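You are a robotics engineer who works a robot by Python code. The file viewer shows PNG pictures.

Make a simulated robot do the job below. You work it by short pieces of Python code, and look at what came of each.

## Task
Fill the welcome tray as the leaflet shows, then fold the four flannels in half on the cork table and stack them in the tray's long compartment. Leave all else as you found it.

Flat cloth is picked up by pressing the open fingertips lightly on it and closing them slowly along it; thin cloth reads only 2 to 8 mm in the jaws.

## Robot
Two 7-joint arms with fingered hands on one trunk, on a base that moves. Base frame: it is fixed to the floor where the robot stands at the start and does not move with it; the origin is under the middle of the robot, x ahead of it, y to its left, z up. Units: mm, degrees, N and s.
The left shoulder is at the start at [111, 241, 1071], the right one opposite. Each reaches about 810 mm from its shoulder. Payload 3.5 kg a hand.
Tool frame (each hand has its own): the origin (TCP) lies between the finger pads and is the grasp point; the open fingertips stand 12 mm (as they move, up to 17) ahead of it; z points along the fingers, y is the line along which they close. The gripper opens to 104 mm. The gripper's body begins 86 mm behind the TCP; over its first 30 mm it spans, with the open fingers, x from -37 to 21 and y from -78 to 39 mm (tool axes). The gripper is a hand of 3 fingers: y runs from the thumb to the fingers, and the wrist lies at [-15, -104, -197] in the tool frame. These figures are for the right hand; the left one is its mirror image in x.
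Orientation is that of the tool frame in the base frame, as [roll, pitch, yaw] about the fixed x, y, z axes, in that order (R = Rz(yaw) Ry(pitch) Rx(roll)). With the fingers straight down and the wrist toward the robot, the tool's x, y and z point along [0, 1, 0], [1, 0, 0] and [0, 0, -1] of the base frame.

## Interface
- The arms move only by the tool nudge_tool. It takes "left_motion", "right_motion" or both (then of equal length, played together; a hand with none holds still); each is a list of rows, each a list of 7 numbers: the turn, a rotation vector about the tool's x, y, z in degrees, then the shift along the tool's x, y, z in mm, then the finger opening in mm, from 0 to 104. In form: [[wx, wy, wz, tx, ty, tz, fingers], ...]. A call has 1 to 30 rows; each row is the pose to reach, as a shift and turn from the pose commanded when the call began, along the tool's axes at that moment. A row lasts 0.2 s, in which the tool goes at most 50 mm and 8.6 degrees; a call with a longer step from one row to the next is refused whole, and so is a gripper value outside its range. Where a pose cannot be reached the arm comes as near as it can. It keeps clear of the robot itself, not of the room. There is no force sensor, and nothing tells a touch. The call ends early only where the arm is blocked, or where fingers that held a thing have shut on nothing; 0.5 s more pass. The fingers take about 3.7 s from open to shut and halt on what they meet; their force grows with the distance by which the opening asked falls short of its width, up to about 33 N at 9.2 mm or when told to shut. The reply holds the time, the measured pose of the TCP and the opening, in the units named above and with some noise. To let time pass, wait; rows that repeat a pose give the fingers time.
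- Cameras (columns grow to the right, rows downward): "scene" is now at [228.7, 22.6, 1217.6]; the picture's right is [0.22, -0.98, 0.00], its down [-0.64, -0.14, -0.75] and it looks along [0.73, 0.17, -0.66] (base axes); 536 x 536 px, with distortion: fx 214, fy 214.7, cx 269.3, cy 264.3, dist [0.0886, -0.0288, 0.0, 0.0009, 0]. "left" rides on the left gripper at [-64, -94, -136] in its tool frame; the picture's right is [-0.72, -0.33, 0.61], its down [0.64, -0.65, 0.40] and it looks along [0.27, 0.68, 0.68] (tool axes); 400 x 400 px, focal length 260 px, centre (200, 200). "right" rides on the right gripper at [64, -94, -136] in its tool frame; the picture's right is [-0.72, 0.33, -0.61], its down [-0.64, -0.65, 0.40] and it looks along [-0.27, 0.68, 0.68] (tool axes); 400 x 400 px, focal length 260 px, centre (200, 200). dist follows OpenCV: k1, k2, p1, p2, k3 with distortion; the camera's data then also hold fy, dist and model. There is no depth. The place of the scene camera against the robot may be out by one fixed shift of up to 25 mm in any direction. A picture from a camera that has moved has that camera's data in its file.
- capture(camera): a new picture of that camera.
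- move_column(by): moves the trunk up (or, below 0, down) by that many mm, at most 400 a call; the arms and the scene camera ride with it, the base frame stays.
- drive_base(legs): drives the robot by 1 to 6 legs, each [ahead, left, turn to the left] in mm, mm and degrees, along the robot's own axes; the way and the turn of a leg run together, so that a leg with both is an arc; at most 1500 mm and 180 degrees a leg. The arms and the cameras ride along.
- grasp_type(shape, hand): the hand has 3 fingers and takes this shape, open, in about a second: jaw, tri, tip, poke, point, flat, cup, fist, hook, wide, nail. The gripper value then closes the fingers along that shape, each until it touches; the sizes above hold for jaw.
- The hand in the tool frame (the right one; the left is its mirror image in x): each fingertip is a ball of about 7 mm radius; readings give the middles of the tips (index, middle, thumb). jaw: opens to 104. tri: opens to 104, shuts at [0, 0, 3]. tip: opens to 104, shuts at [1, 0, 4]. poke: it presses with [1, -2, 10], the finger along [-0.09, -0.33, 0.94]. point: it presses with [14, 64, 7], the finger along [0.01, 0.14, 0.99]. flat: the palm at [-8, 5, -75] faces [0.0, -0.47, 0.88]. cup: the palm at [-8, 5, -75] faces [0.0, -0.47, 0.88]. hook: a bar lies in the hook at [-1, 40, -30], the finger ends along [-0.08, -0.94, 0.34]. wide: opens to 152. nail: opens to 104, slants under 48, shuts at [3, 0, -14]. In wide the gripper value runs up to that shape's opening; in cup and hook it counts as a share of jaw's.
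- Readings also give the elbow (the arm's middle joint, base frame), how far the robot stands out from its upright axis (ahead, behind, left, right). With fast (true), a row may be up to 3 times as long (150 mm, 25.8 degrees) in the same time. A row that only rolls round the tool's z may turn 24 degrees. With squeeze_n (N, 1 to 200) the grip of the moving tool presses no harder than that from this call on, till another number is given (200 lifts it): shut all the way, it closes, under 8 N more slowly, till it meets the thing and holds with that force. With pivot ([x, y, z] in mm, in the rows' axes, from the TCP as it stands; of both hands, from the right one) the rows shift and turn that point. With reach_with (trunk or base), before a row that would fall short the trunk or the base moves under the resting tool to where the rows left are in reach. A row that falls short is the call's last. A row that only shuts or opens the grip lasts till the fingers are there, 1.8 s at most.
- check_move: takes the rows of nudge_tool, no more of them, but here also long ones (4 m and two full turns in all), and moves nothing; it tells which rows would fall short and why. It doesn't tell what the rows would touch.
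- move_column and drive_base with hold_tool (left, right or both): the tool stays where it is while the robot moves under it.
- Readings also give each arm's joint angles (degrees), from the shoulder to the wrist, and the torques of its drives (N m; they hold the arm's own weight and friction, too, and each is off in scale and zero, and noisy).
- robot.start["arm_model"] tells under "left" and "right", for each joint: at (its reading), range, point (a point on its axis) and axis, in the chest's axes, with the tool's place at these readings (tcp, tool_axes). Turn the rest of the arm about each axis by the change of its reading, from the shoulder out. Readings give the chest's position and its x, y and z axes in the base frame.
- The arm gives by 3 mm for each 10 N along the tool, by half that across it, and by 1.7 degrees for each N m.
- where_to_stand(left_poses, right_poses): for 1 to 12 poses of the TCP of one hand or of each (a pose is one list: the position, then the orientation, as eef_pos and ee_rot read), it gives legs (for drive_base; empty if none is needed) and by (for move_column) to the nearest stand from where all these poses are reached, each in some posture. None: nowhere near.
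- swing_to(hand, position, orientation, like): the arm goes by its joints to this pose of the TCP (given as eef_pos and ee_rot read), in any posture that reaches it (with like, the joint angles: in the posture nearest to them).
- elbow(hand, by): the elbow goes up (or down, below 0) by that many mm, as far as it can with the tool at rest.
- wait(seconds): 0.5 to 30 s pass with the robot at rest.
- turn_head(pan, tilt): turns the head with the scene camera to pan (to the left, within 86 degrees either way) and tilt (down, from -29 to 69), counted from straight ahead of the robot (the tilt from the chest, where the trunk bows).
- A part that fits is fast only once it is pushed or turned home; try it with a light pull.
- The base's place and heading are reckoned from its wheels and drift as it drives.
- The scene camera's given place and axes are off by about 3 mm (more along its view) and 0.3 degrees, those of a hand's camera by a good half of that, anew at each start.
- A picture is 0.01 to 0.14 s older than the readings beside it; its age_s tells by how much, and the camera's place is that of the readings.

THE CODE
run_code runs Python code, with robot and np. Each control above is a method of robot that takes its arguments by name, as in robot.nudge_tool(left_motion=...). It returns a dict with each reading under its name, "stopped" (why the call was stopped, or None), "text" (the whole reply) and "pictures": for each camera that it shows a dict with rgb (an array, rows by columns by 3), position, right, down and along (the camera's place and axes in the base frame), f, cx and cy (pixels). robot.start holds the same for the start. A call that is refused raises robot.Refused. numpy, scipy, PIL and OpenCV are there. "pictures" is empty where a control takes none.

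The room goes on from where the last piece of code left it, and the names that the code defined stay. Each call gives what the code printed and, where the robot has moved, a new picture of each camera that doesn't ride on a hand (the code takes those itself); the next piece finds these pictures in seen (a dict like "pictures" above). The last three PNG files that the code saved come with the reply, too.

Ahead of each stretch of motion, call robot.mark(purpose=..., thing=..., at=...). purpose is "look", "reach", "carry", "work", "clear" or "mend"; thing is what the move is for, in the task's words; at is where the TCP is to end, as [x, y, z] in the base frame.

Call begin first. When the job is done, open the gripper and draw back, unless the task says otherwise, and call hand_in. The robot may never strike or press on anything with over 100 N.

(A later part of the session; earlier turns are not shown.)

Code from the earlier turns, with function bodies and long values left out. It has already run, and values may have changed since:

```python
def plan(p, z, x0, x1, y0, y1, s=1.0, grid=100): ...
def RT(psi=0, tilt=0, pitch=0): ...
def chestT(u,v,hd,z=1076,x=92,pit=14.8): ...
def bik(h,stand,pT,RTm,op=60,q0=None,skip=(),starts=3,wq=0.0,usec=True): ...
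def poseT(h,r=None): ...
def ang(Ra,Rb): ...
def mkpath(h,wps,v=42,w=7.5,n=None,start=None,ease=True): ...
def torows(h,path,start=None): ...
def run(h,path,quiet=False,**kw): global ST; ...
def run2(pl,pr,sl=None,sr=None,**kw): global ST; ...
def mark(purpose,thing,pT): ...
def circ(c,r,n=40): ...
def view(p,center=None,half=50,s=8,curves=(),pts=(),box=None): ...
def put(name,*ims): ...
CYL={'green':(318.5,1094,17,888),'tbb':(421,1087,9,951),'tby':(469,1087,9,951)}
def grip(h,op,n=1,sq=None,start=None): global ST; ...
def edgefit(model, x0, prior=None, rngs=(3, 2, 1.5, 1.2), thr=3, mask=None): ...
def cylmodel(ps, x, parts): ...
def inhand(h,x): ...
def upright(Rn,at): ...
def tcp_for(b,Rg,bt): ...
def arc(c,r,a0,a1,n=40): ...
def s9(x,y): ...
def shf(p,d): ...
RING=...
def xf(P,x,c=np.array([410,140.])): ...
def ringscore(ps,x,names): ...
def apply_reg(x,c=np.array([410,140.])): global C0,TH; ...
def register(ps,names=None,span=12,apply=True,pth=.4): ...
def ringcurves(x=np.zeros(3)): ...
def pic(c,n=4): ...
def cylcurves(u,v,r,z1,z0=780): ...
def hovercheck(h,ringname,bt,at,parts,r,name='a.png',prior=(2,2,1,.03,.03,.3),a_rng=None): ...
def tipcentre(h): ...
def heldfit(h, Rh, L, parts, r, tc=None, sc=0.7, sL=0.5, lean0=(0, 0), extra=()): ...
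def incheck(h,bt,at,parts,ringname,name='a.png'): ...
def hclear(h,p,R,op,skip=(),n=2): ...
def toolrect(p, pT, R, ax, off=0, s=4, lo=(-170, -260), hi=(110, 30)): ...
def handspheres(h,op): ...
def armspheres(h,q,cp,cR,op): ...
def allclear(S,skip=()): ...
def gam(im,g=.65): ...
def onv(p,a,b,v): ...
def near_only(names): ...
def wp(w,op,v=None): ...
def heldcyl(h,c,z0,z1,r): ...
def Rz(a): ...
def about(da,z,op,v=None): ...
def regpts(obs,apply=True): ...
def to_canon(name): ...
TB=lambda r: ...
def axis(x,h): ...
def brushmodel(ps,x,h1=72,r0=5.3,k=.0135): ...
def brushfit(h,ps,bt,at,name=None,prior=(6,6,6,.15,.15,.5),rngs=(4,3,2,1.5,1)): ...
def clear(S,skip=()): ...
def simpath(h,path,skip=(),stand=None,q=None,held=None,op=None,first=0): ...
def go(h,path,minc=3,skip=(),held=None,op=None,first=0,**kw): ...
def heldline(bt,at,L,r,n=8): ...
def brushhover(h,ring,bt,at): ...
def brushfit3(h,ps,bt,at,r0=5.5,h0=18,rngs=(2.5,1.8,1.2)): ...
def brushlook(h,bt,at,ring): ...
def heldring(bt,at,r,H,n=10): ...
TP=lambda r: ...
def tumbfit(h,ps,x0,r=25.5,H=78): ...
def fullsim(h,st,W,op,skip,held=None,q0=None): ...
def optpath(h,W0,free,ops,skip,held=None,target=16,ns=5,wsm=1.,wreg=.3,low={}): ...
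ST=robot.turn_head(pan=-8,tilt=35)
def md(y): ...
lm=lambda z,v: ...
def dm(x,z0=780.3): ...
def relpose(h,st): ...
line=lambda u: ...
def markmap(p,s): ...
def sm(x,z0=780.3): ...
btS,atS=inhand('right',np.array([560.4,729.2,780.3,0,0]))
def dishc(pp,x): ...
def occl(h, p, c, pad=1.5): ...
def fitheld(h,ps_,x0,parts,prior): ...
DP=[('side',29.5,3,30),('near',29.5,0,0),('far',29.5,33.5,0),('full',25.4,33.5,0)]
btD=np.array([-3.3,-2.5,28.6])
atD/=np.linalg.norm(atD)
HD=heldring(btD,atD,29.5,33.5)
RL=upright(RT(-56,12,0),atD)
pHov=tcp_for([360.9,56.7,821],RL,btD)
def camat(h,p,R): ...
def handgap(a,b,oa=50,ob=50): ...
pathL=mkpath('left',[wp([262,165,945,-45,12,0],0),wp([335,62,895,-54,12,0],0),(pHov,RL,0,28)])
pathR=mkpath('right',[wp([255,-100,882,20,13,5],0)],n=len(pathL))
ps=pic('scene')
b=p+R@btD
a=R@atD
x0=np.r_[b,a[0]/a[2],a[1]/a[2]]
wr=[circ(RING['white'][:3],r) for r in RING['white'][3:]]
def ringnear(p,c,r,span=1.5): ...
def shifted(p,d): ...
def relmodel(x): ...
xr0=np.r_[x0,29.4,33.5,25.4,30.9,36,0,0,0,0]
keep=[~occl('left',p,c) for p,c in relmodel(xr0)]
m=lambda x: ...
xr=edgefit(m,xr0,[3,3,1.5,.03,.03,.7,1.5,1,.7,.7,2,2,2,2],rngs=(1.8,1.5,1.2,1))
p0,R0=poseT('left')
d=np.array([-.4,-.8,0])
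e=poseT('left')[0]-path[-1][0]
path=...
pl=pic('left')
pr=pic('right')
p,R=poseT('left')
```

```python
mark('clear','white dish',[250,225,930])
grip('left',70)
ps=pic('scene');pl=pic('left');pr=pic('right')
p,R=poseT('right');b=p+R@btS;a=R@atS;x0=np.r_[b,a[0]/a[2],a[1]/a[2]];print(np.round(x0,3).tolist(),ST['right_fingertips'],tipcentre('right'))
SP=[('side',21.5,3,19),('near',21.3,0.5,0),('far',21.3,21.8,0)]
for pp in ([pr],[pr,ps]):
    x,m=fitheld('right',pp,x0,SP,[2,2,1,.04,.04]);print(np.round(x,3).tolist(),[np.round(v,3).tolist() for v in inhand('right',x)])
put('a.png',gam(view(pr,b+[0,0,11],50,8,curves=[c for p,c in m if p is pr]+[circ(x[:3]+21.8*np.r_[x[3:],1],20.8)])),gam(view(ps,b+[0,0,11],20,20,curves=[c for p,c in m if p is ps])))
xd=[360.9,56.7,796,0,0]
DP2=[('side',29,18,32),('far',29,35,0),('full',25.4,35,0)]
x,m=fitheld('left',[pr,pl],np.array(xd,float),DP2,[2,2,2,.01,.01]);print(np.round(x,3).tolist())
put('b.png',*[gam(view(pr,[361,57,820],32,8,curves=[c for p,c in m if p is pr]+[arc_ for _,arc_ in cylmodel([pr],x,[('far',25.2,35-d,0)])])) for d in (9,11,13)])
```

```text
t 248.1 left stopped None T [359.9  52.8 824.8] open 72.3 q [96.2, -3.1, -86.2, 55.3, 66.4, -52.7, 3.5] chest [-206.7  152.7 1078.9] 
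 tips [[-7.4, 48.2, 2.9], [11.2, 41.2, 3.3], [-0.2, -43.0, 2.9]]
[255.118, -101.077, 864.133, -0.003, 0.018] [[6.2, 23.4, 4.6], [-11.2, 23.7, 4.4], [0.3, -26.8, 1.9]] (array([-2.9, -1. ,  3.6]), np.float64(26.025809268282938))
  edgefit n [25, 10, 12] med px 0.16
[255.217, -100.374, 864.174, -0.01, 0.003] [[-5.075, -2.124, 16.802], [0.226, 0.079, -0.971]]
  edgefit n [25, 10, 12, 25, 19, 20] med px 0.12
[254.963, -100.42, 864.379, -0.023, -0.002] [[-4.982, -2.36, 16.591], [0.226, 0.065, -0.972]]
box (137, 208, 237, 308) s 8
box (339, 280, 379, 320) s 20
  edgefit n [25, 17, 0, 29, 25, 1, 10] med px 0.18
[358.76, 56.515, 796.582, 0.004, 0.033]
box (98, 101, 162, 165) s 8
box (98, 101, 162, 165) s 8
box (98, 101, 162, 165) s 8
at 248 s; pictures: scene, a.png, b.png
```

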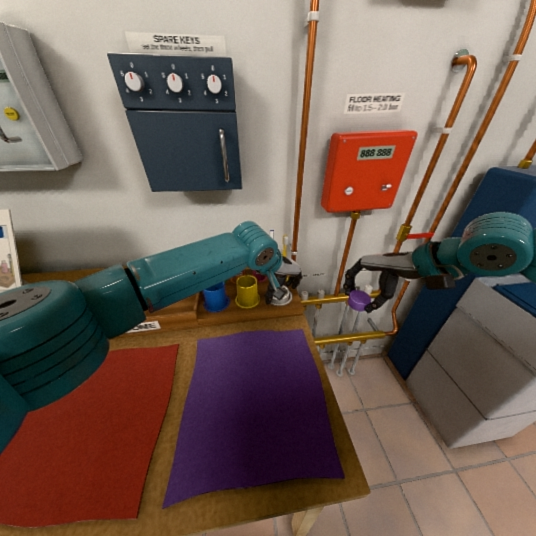

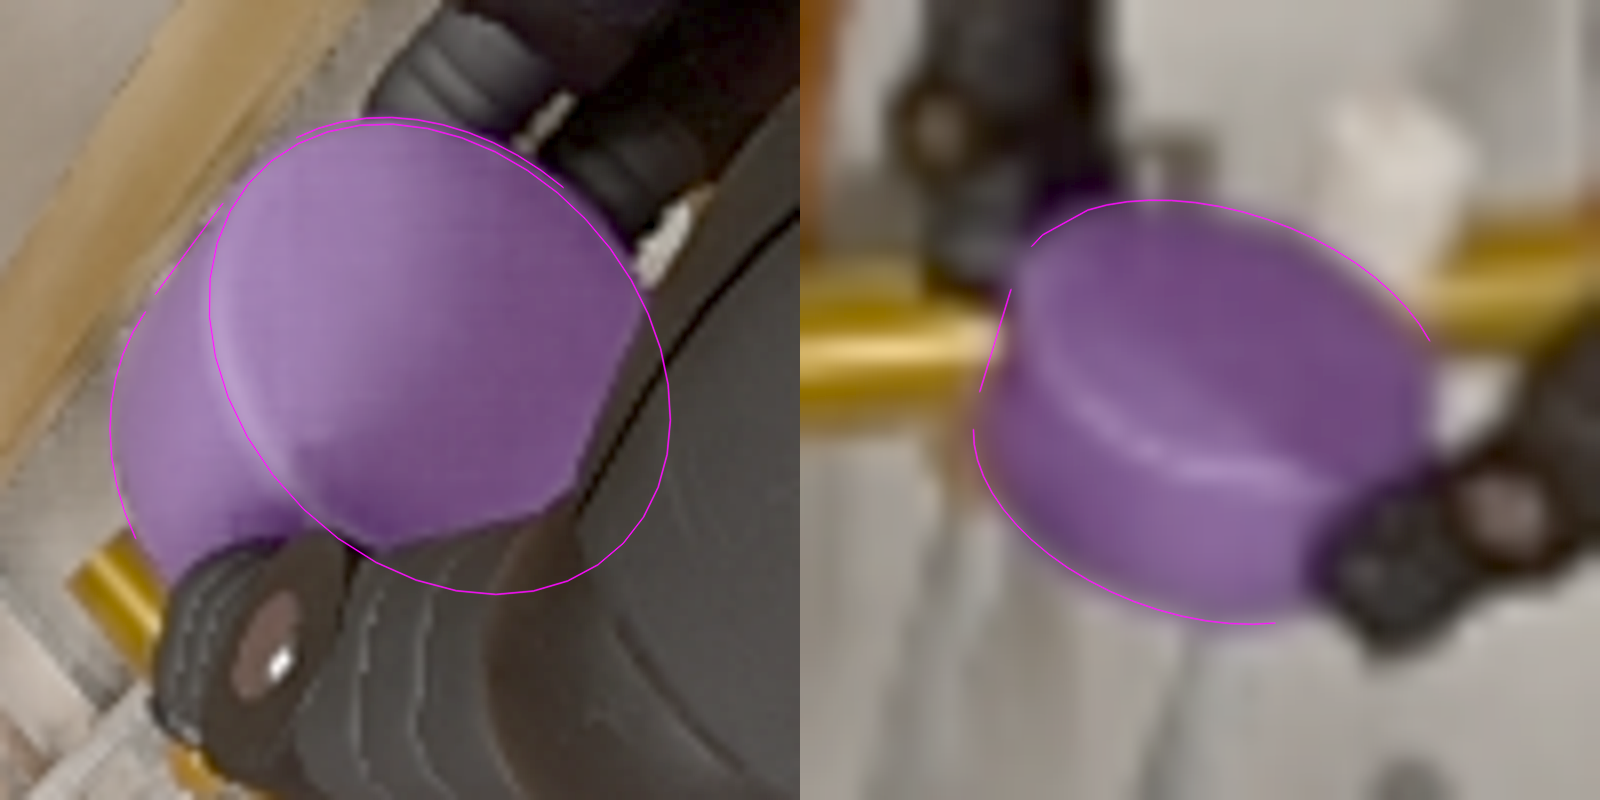

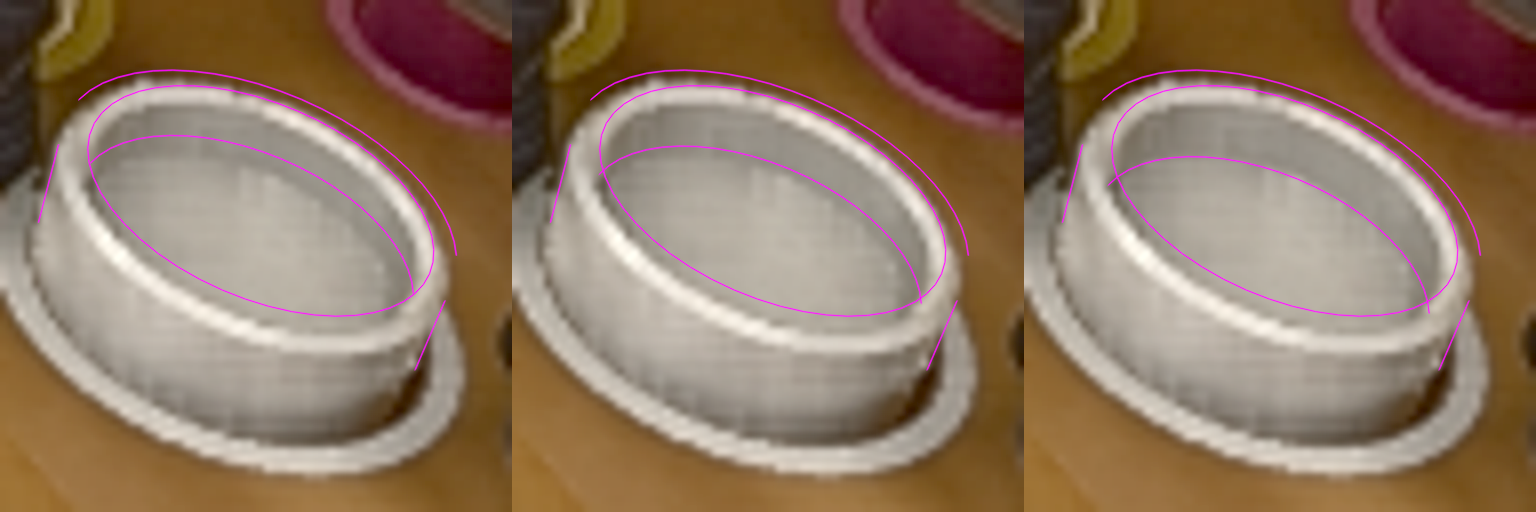

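```python
def rimm(x):
    c=[x[0],x[1],x[2]];t=np.array([*c,0,0.])
    return cylmodel([pr],t,[('far',x[3],0,0),('full',x[4],0,0),('side',x[3],-14,-3)])+[(p,c[k]) for (p,c),k in zip(cylmodel([pl],t,[('full',x[4],0,0),('far',x[3],0,0)]),kk)]
kk=[~occl('left',p,c) for p,c in cylmodel([pl],np.array([361,57,828,0,0.]),[('full',25,0,0),('far',29,0,0)])]
x=edgefit(rimm,[361,57,827.5,29,24.7],[1.5,1.5,3,.5,1],rngs=(1.5,1.2,1));print(np.round(x,2).tolist())
put('b.png',*[gam(view(pr,[361,57,820],32,8,curves=[c for p,c in rimm(x) if p is pr]+[c for _,c in cylmodel([pr],np.r_[x[:3],0,0],[('far',x[4],-d,0)])])) for d in (8,10,12)])
put('a.png',gam(view(pl,[361,57,820],80,5,curves=[c for p,c in rimm(x) if p is pl])))
```

```text
edgefit n [24, 48, 25, 16, 19, 7] med px 0.20
[358.98, 57.63, 828.03, 28.93, 24.87]
box (98, 101, 162, 165) s 8
box (98, 101, 162, 165) s 8
box (98, 101, 162, 165) s 8
box (134, 177, 294, 337) s 5
at 248 s; pictures: b.png, a.png
```

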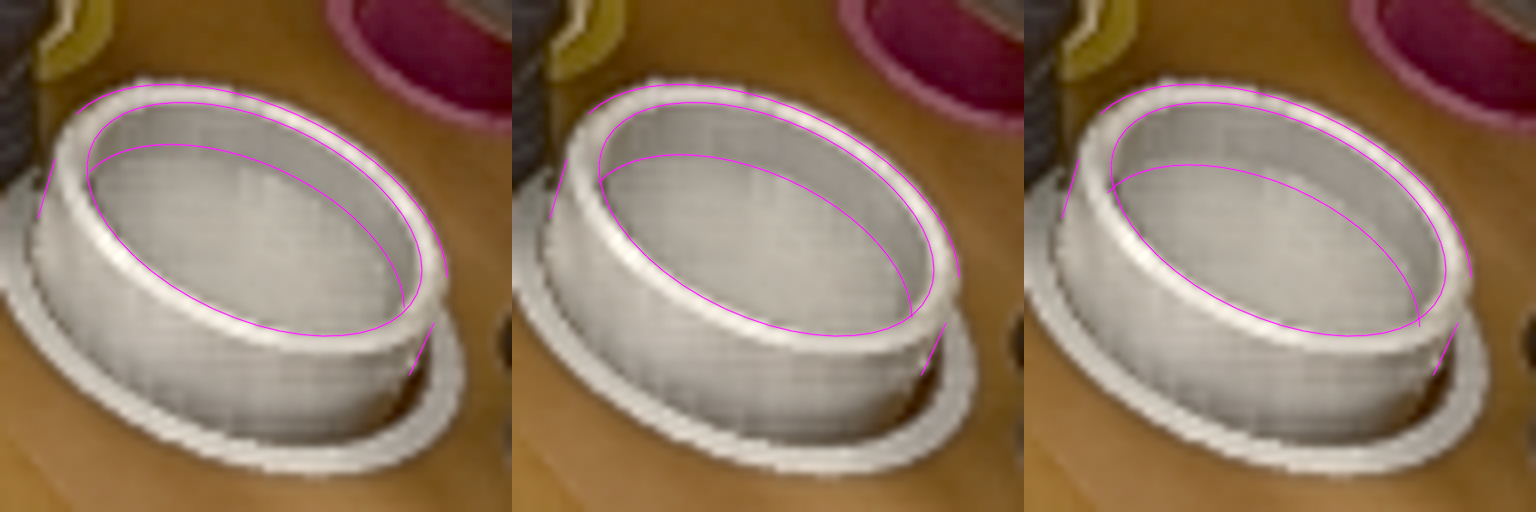

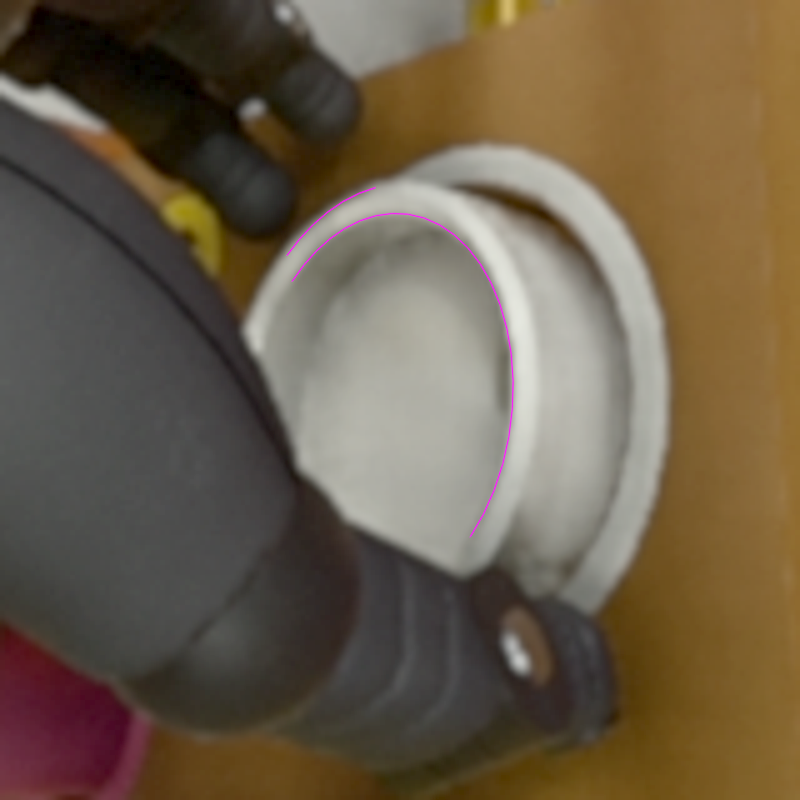

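```python
CYL['dish']=(359.5,57.3,29,828)
btS=np.array([-5.05,-2.2,16.7]);atS=np.array([.226,.076,-.971]);atS/=np.linalg.norm(atS);HS=heldring(btS,atS,21.6,22)
RR=upright(RT(24,13,4),atS);pHov=tcp_for([359.5,57.3,837],RR,btS)
p0,R0=poseT('left')
pathL=mkpath('left',[(p0+[0,0,42],R0,70,22),wp([310,95,912,-52,10,0],66),wp([235,235,935,-42,6,0],60)])
print(len(pathL))
pr0,Rr0=poseT('right')
pathR=mkpath('right',[(pr0+[25,35,-2],RT(21,13,5),0,10),(pHov+[-22,-35,14],RR,0),(pHov,RR,0,25)],n=len(pathL))
print(simpath('left',pathL,skip=('trayblock',)),simpath('right',pathR,held=HS,op=40))
print([round(handgap(a,b,70,40)) for a,b in zip(pathL,pathR)],np.linalg.norm(np.diff([a[0] for a in pathR],axis=0),axis=1))
print(robot.check_move(left_motion=torows('left',pathL),right_motion=torows('right',pathR))['text'])
```

```text
10
 sim left rows 10 ikerr 0.1 margin 20 q [105.  40. -79. 116.  70. -73.  35.] [('dish', 2, (0, 18)), ('tby', 19, (0, 11)), ('yellow', 23, (0, 20)), ('table', 42, (0, 0))]
 sim right rows 10 ikerr 0.0 margin 31 q [ 92.  34. -78.  84.  71. -51.  31.] [('dish', 9, (9, 54)), ('tby', 17, (8, 13)), ('trayblock', 26, (9, 54)), ('yellow', 34, (9, 0))]
2.1255419648945644 9.0
[94, 89, 82, 74, 81, 82, 90, 109, 119, 126] [ 5.6 10.1 13.6 17.1 40.9 48.3 30.8 18.   7. ]
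every row is in reach
left fingertips at the last pose, as now bent (base frame): [[709.0, 198.0, 932.0], [716.0, 216.0, 933.0], [641.0, 259.0, 933.0]]
right fingertips at the last pose, as now bent (base frame): [[830.0, 83.0, 854.0], [839.0, 69.0, 851.0], [789.0, 54.0, 850.0]]
at 248 s; pictures: scene
```

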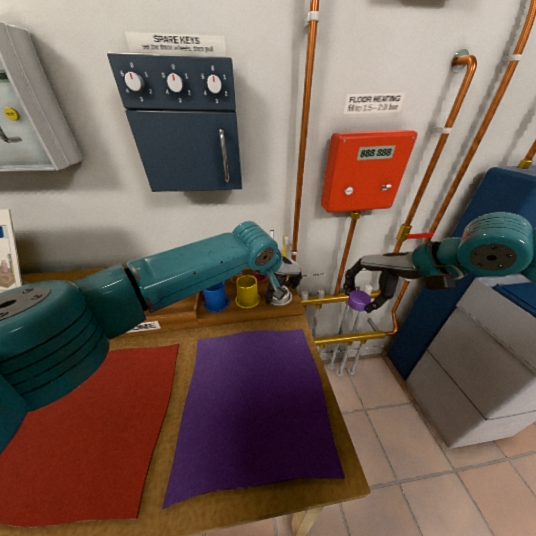

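```python
pathL=mkpath('left',[(p0+[0,0,42],R0,70,22),wp([310,95,912,-52,10,0],66),wp([235,235,935,-42,6,0],60)],n=12)
pathR=mkpath('right',[(pr0+[25,35,-2],RT(21,13,5),0,13),(pHov+[-22,-35,14],RR,0),(pHov,RR,0,25)],n=12)
assert min(handgap(a,b,70,40) for a,b in zip(pathL,pathR))>40
mark('carry','purple soap',pHov-[0,0,13])
run2(pathL,pathR)
ps=pic('scene');pl=pic('left');pr=pic('right')
p,R=poseT('right');b=p+R@btS;a=R@atS;x0=np.r_[b,a[0]/a[2],a[1]/a[2]];print(x0)
wr=[circ([359.5,57.3,828],r) for r in (24.9,29)]
put('a.png',gam(view(pr,b+[0,0,4],57,7,curves=[c for _,c in cylmodel([pr],x0,SP)]+wr)),gam(view(pl,b+[0,0,4],33,12,curves=[c for _,c in cylmodel([pl],x0,SP)]+wr)))
```

```text
t 251.0 left stopped None T [235.4 234.6 935.8] open 61.5 q [105.8, 39.4, -79.4, 115.7, 70.1, -72.8, 35.2] chest [-206.4  152.6 1078.3] ('err', array([ 0.4, -0.4,  0.8]), np.float64(0.33))
t 251.0 right stopped None T [359.5  58.2 855.4] open 34.9 q [96.6, 34.5, -84.9, 84.9, 73.7, -47.6, 33.4] chest [-206.4  152.6 1078.3] ('err', array([-0.4, -0.5,  0.9]), np.float64(0.19))
[359.2  56.8 837.9  -0.    0. ]
box (124, 205, 238, 319) s 7
box (191, 89, 257, 155) s 12
at 251 s; pictures: scene, a.png
```

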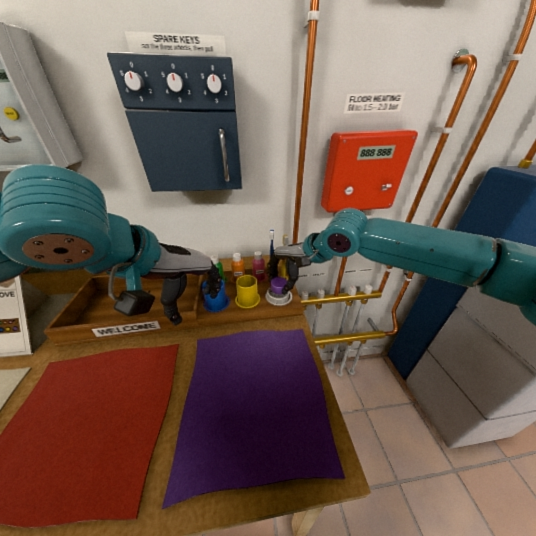

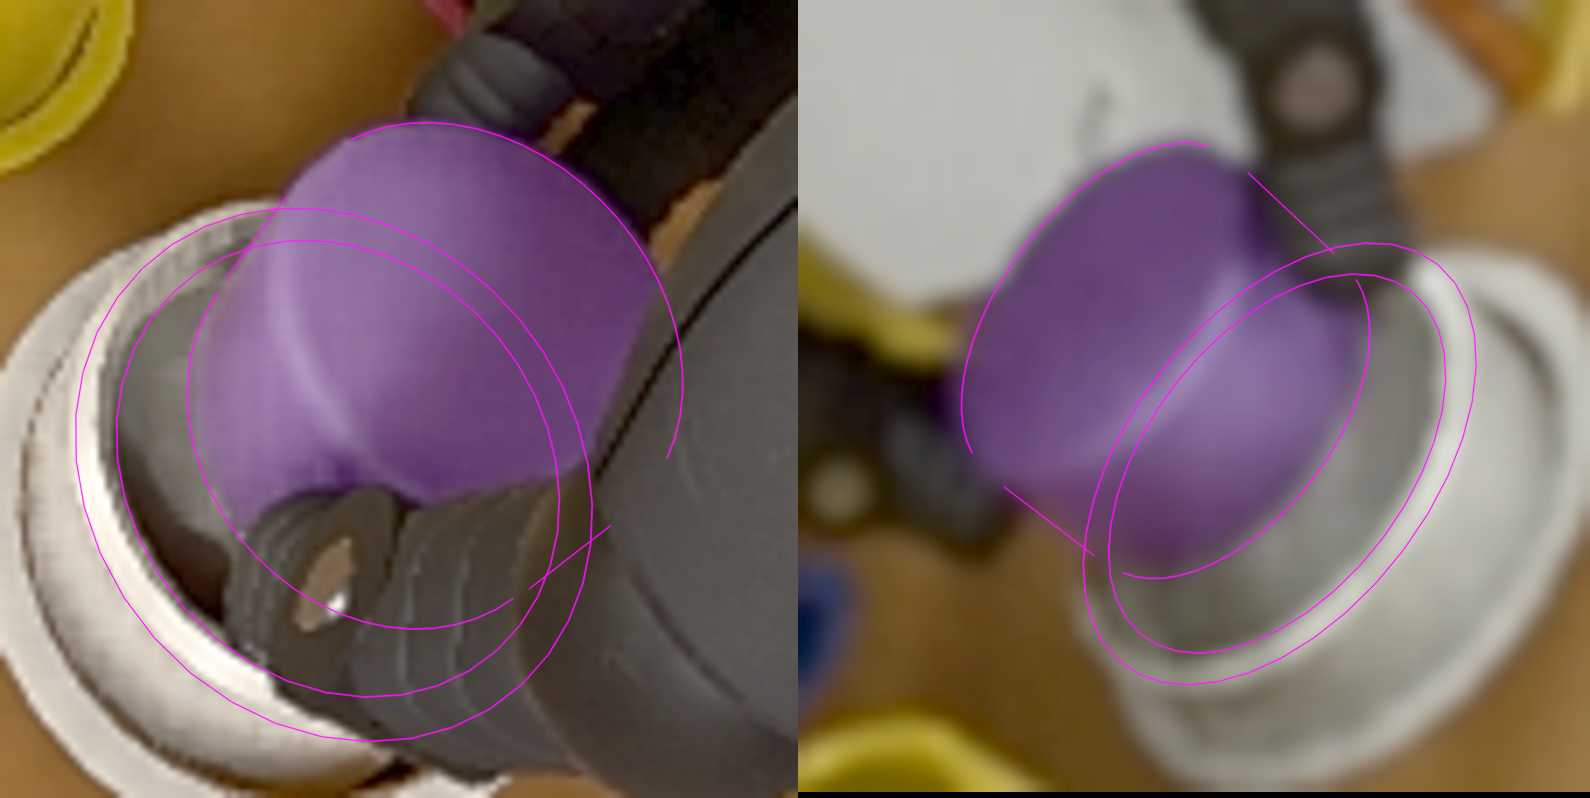

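```python
p0,R0=poseT('right');d=np.array([.2,1.4,0])
path=[(p0+d+[0,0,-z],R0,0) for z in (3,8,12,14.6)]
run('right',path)
mark('clear','purple soap',[235,20,935])
grip('right',54)
pl=pic('left');pr=pic('right')
put('a.png',gam(view(pr,[360,57,830],57,7)),gam(view(pl,[360,57,830],33,12)))
```

```text
t 252.3 right stopped None T [359.6  59.8 842. ] open 35.2 q [95.1, 33.9, -85.1, 83.8, 73.2, -46.6, 33.0] chest [-206.6  152.7 1078.4] ('err', array([-0.1,  0.2,  1.2]), np.float64(0.5))
t 253.8 right stopped None T [359.4  59.8 841. ] open 54.1 q [95.0, 34.0, -85.1, 83.9, 73.1, -46.5, 33.1] chest [-206.5  152.7 1078.4] 
 tips [[6.1, 35.8, 3.8], [-11.1, 33.9, 4.3], [0.2, -34.1, 2.5]]
box (128, 204, 242, 318) s 7
box (196, 93, 262, 159) s 12
at 254 s; pictures: scene, a.png
```

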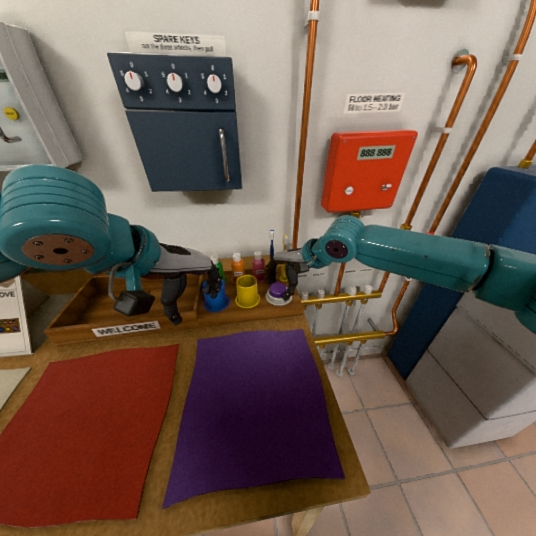

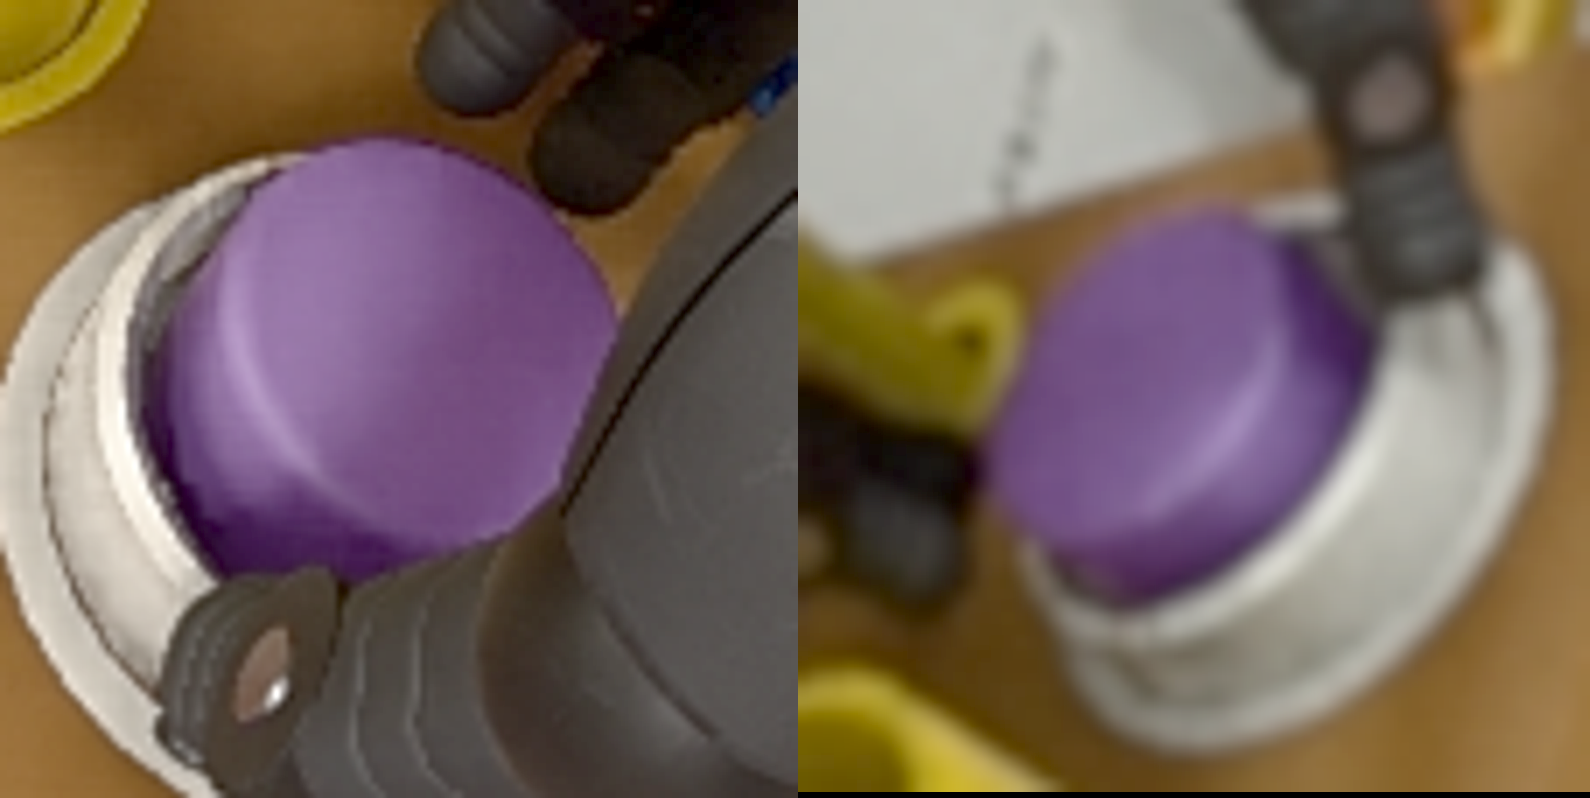

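```python
CYL['soap']=(359.7,58,21.7,841)
ps=pic('scene')
im=plan(ps,782.5,-20,330,-30,320,2.5)
put('a.png',gam(im))
```

```text
at 254 s; pictures: a.png
```

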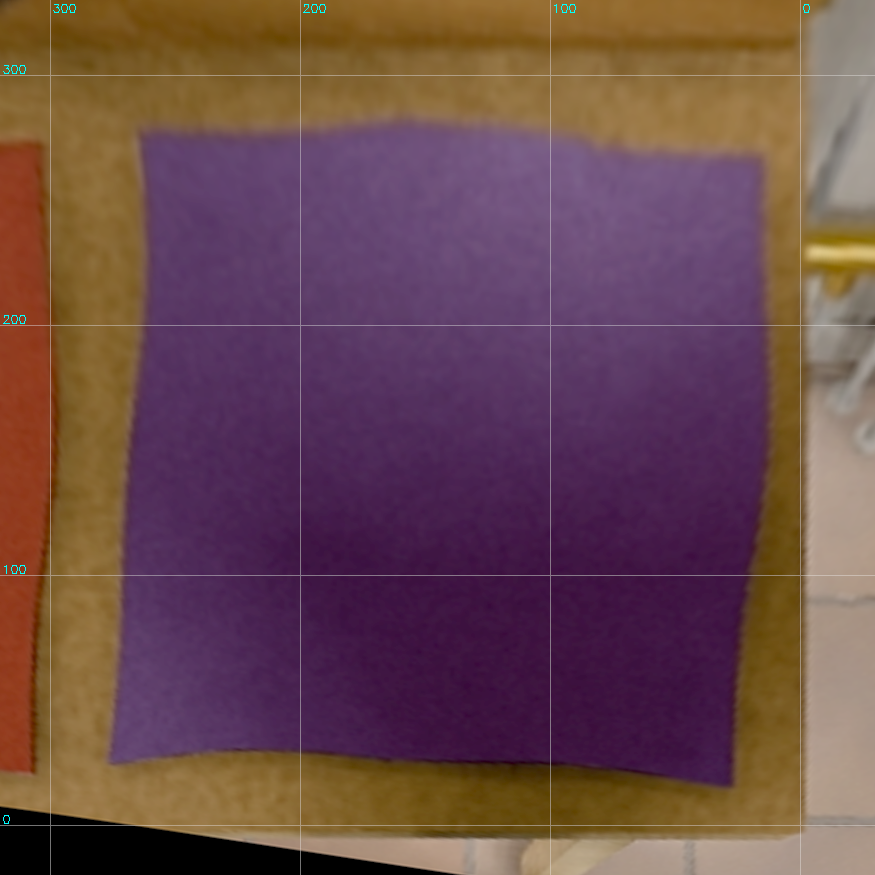

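```python
def both(wl,wr,v=42,n=None,sl=None,sr=None):
    n=n or max(len(mkpath('left',wl,v=v,start=sl)),len(mkpath('right',wr,v=v,start=sr)))
    while True:
        a=mkpath('left',wl,v=v,n=n,start=sl);b=mkpath('right',wr,v=v,n=n,start=sr);ok=True
        for h,pa,s in (('left',a,sl),('right',b,sr)):
            q,Rq=s or poseT(h);P=[q]+[x[0] for x in pa];Rs=[Rq]+[x[1] for x in pa]
            if np.linalg.norm(np.diff(P,axis=0),axis=1).max()>49 or max(ang(x,y) for x,y in zip(Rs[:-1],Rs[1:]))>8.4: ok=False
        if ok: return a,b
        n+=1
def chk2(a,b,sl=None,sr=None,skip=('table',),op=None):
    d=min(simpath('left',a,skip=skip,op=op),simpath('right',b,skip=skip,op=op));g=min(handgap(x,y) for x,y in zip(a,b))
    t=robot.check_move(left_motion=torows('left',a,sl)[:30],right_motion=torows('right',b,sr)[:30])['text']
    print(' gap %.0f'%g,t.split('\n')[0] if 'every row is in reach' in t else t);return d,g,'every row is in reach' in t
Rp=RT(-2,0,1.2);PL=np.array([150.3,248,0]);PR=np.array([142.5,43,0]);Z=lambda z:np.array([0,0,z])
p0,R0=poseT('right')
a,b=both([(PL+[25,15,880],RT(-15,2,1),54),(PL+Z(803),Rp,54,30)],[(p0+Z(36),R0,54,20),wp([270,35,890,12,6,2],54),(PR+[25,-5,860],RT(0,1,1),54),(PR+Z(803),Rp,54,30)])
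print(chk2(a,b))
for u,z in ((150,792),(150,930),(260,800),(300,960),(470,930),(367,805)):
    for h,v in (('left',253),('right',47)):
        print(u,z,h,bik(h,chestT(-299,150,0),[u,v,z],RT(0,0,1),10,starts=1,usec=False))
```

```text
sim left rows 11 ikerr 0.2 margin 7 q [  98.   35. -102.  136.   38.  -91.  103.] [('blue', 85, (0, 9)), ('traylong', 102, (2, 9)), ('yellow', 110, (0, 2)), ('trayblock', 112, (10, 13))]
 sim right rows 11 ikerr 0.2 margin 6 q [ 100.   35. -104.  138.   39.  -93.  107.] [('soap', 6, (0, 18)), ('dish', 13, (0, 18)), ('tby', 17, (0, 14)), ('trayblock', 29, (0, 18))]
 gap 35 every row is in reach
(np.float64(5.677259964430338), np.float64(35.14999729761692), True)
150 792 left (array([  76.,   36.,  -81.,  136.,   29., -101.,   88.]), 0.1, 8, None)
150 792 right (array([  74.,   36.,  -79.,  136.,   28., -102.,   87.]), 0.1, 8, None)
150 930 left (array([119.,  37., -91., 137.,  66., -94., 100.]), 0.1, 7, None)
150 930 right (array([126.,  36., -98., 137.,  68., -88., 102.]), 0.0, 7, None)
260 800 left (array([ 68.,  29., -61., 113.,  27., -94.,  64.]), 0.1, 21, None)
260 800 right (array([ 82.,  33., -78., 113.,  35., -87.,  76.]), 0.1, 28, None)
300 960 left (array([  93.,   25.,  -58.,  103.,   47., -102.,   60.]), 0.0, 13, None)
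300 960 right (array([ 99.,  28., -66., 103.,  53., -97.,  64.]), 0.1, 18, None)
470 930 left (array([101.,   4., -61.,  39.,  46., -72.,  32.]), 0.0, 27, None)
470 930 right (array([106.,   6., -75.,  39.,  58., -68.,  35.]), 0.0, 29, None)
367 805 left (array([ 72.,  17., -52.,  84.,  25., -84.,  47.]), 0.0, 31, None)
367 805 right (array([ 88.,  24., -78.,  84.,  41., -73.,  62.]), 0.0, 42, None)
at 254 s; pictures: scene
```

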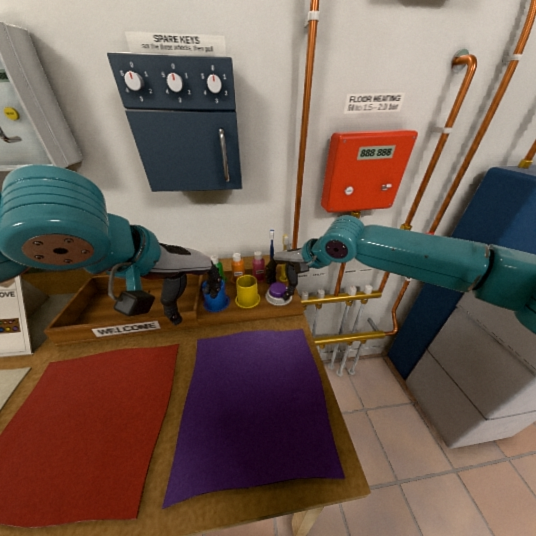

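```python
mark('reach','purple flannel',PR+Z(792))
run2(a,b)
ps=pic('scene');pl=pic('left');pr=pic('right')
print(ST['left_fingertips'],ST['right_fingertips'])
out=np.array([[278.5,265,782.5],[268,14,782.5],[15,27,782.5],[24,277,782.5],[278.5,265,782.5]])
out=np.vstack([np.linspace(p,q,20) for p,q in zip(out[:-1],out[1:])])
put('a.png',gam(view(pl,box=(0,0,400,400),s=2,curves=[out[:40]])),gam(view(pr,box=(0,0,400,400),s=2,curves=[out[:40]])))
```

```text
t 256.4 left stopped None T [150.  247.6 802.7] open 54.8 q [89.0, 36.2, -92.4, 136.3, 35.0, -96.0, 96.1] chest [-206.2  152.8 1077.6] ('err', array([-0.3, -0.4, -0.3]), np.float64(0.24))
t 256.4 right stopped None T [142.8  43.1 801.7] open 53.5 q [95.2, 36.3, -99.4, 137.9, 36.4, -95.3, 104.2] chest [-206.2  152.8 1077.6] ('err', array([ 0.3,  0.1, -1.3]), np.float64(0.37))
[[-5.6, 34.4, 4.3], [11.6, 33.5, 3.7], [0.3, -35.6, 3.4]] [[5.7, 33.6, 3.6], [-11.1, 33.9, 4.3], [0.2, -34.1, 2.5]]
box (0, 0, 400, 400) s 2
box (0, 0, 400, 400) s 2
at 256 s; pictures: scene, a.png
```

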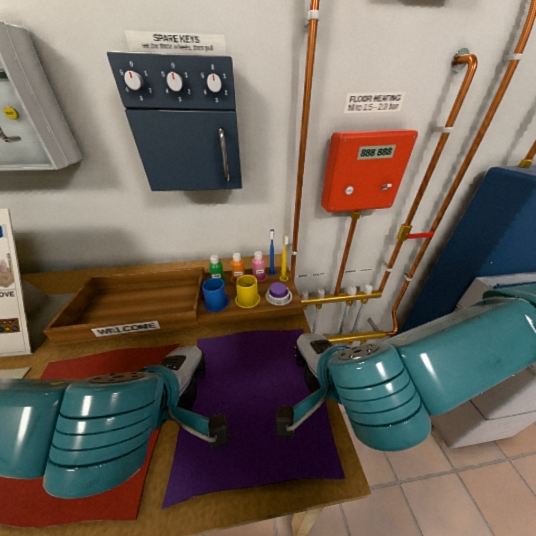

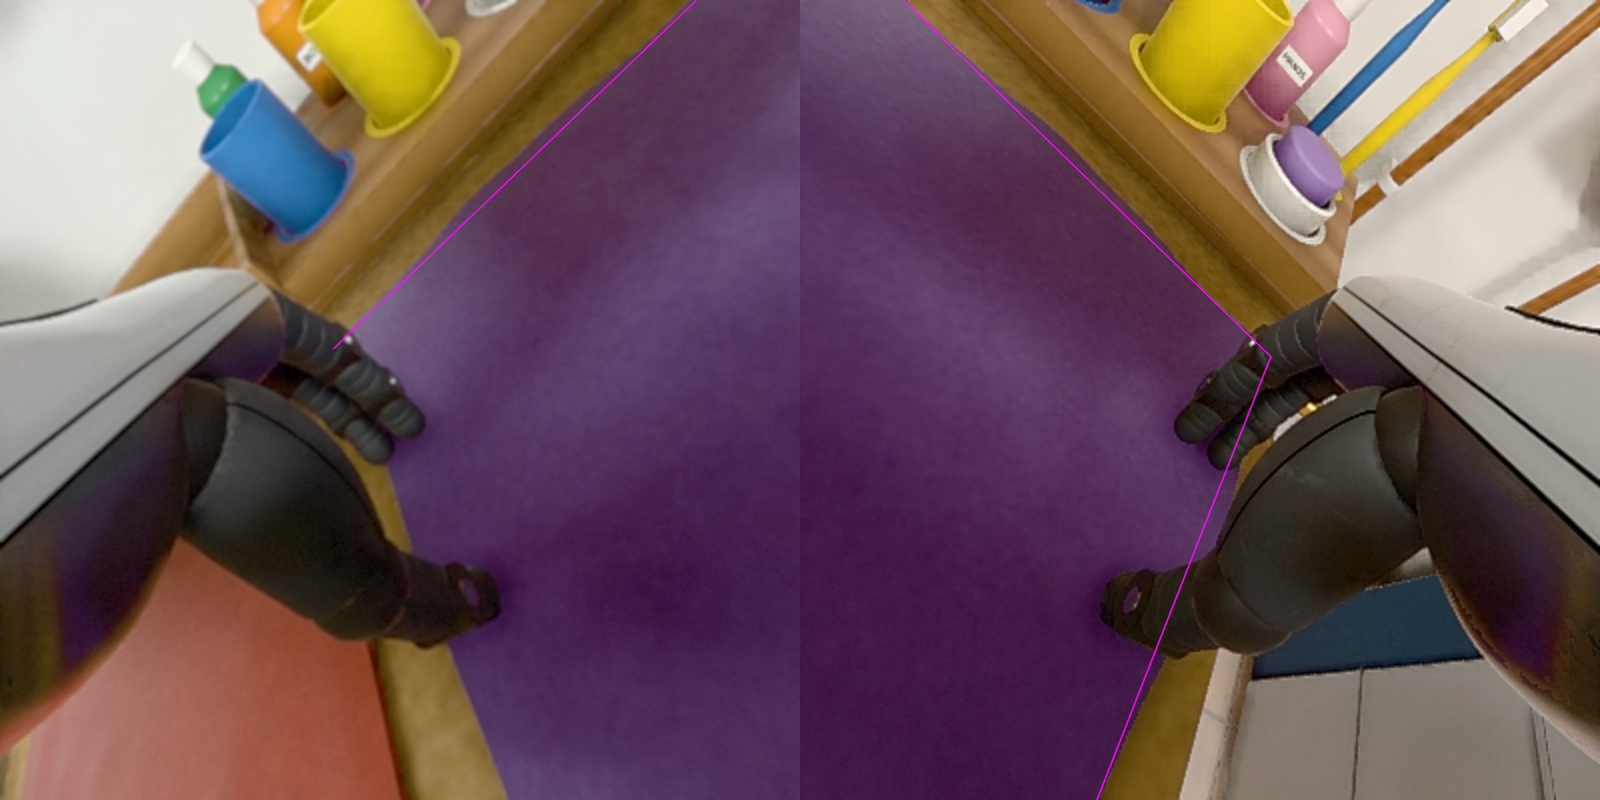

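```python
CM={'left':a[-1][:2],'right':b[-1][:2]}
def go2(a,b,**kw):
    r=run2(a,b,CM['left'],CM['right'],**kw);CM['left']=a[-1][:2];CM['right']=b[-1][:2]
    if r['stopped']: print('STOPPED',r['stopped'])
    return r
PL=np.array([152.5,247,0]);PR=np.array([144.5,43,0])
print(ST['left_joint torques'] if 'left_joint torques' in ST else [k for k in ST])
go2([(PL+Z(z),Rp,54) for z in (798,794,791.5)],[(PR+Z(z),Rp,54) for z in (798,794,791.5)])
print(ST['left_fingertips'],ST['right_fingertips'])
pl=pic('left');pr=pic('right')
put('a.png',gam(view(pl,box=(120,150,320,350),s=4)),gam(view(pr,box=(80,150,280,350),s=4)))
```

```text
[10.98, -0.11, 6.22, 1.19, -0.8, 0.04, 0.13]
t 257.5 left stopped None T [152.3 247.1 794.5] open 54.8 q [87.9, 36.2, -93.0, 135.0, 33.6, -94.7, 95.7] chest [-207.   152.7 1077.9] ('err', array([-0.2,  0.1,  3. ]), np.float64(0.34))
t 257.5 right stopped None T [144.8  42.7 793.9] open 54.0 q [94.1, 36.4, -100.0, 136.8, 35.1, -94.2, 103.8] chest [-207.   152.7 1077.9] ('err', array([ 0.3, -0.3,  2.4]), np.float64(0.33))
[[-5.6, 34.4, 4.3], [11.6, 33.5, 3.7], [0.3, -35.6, 3.4]] [[5.7, 33.6, 3.6], [-11.2, 33.6, 3.2], [0.2, -34.1, 2.5]]
box (120, 150, 320, 350) s 4
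box (80, 150, 280, 350) s 4
at 257 s; pictures: scene, a.png
```

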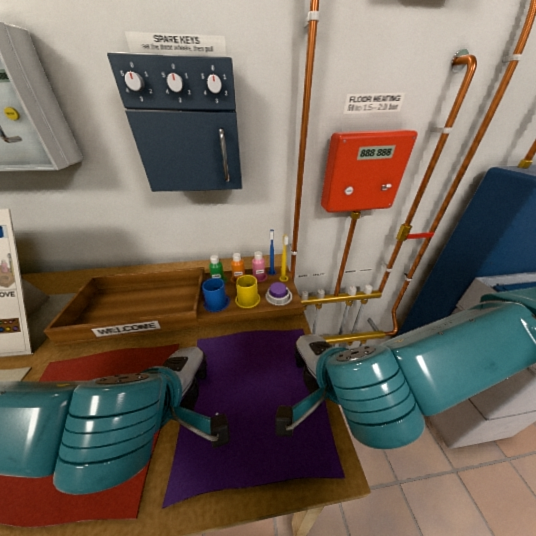

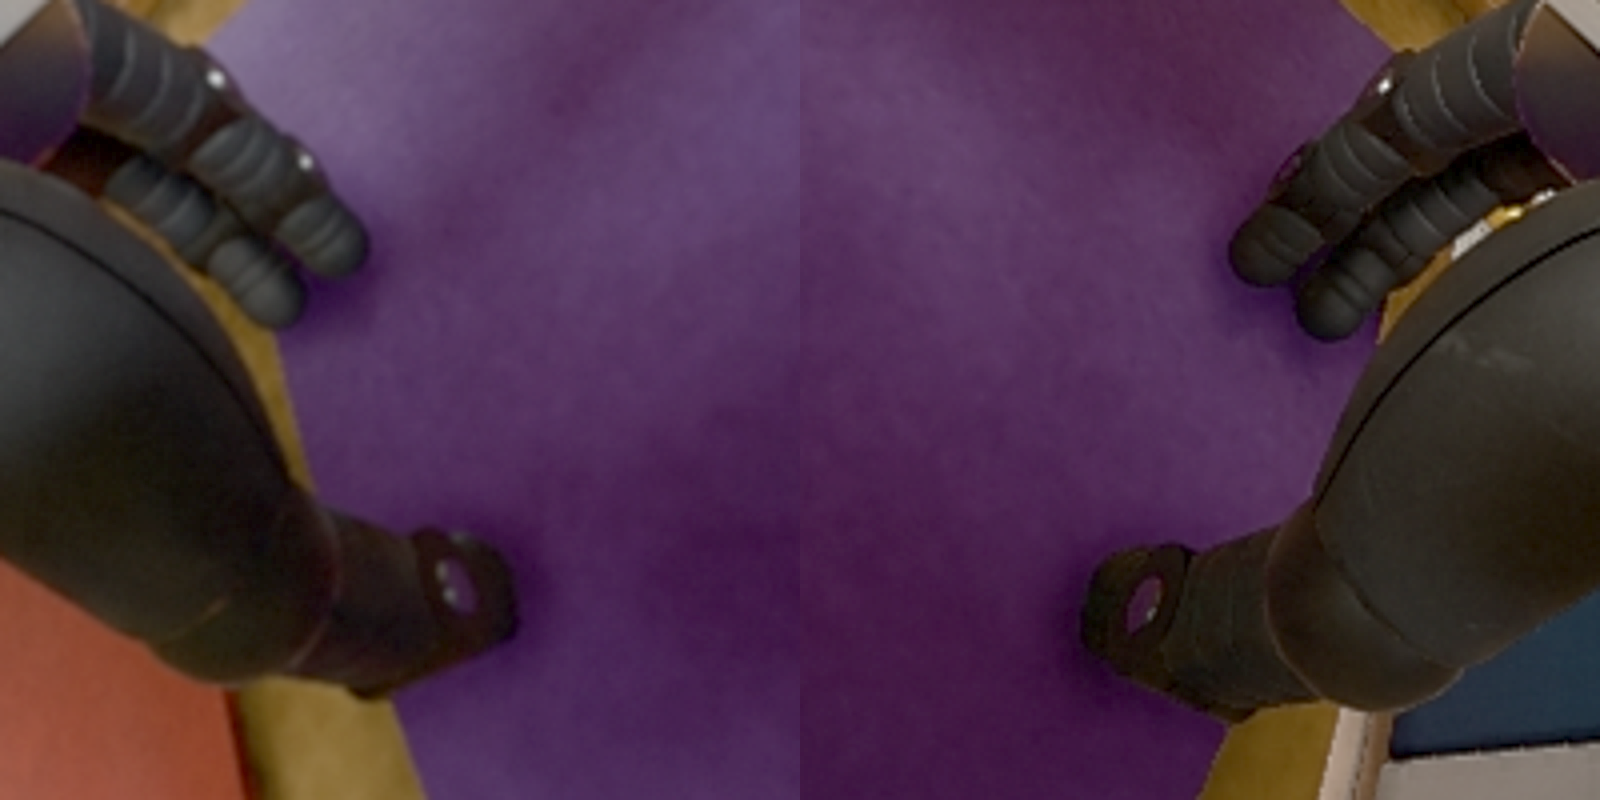

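```python
ops=list(np.arange(50,0,-4.))+[0,0]
go2([(PL+Z(792),Rp,o) for o in ops],[(PR+Z(791.7),Rp,o) for o in ops],squeeze_n=25)
print(ST['left_fingertips'],ST['right_fingertips'])
pl=pic('left');pr=pic('right');ps=pic('scene')
put('a.png',gam(view(pl,box=(0,0,400,400),s=2)),gam(view(pr,box=(0,0,400,400),s=2)))
put('b.png',gam(plan(ps,782.5,-20,330,-30,320,2.5)))
```

```text
t 263.7 left stopped None T [153.1 247.9 794.1] open 6.9 q [87.9, 36.2, -93.2, 135.1, 33.2, -95.0, 95.8] chest [-206.6  152.9 1077.7] ('err', array([0.6, 0.9, 2.1]), np.float64(0.14))
t 263.7 right stopped None T [145.6  42.8 793.7] open 8.8 q [94.0, 36.4, -100.2, 136.9, 34.5, -94.5, 104.0] chest [-206.6  152.9 1077.7] ('err', array([ 1.1, -0.2,  2. ]), np.float64(0.59))
[[-9.6, 10.6, 2.7], [11.4, 7.9, 1.7], [-2.7, -6.2, 1.1]] [[10.7, 9.7, 3.0], [-11.4, 11.0, 3.3], [1.7, -7.5, 0.9]]
box (0, 0, 400, 400) s 2
box (0, 0, 400, 400) s 2
at 264 s; pictures: scene, a.png, b.png
```

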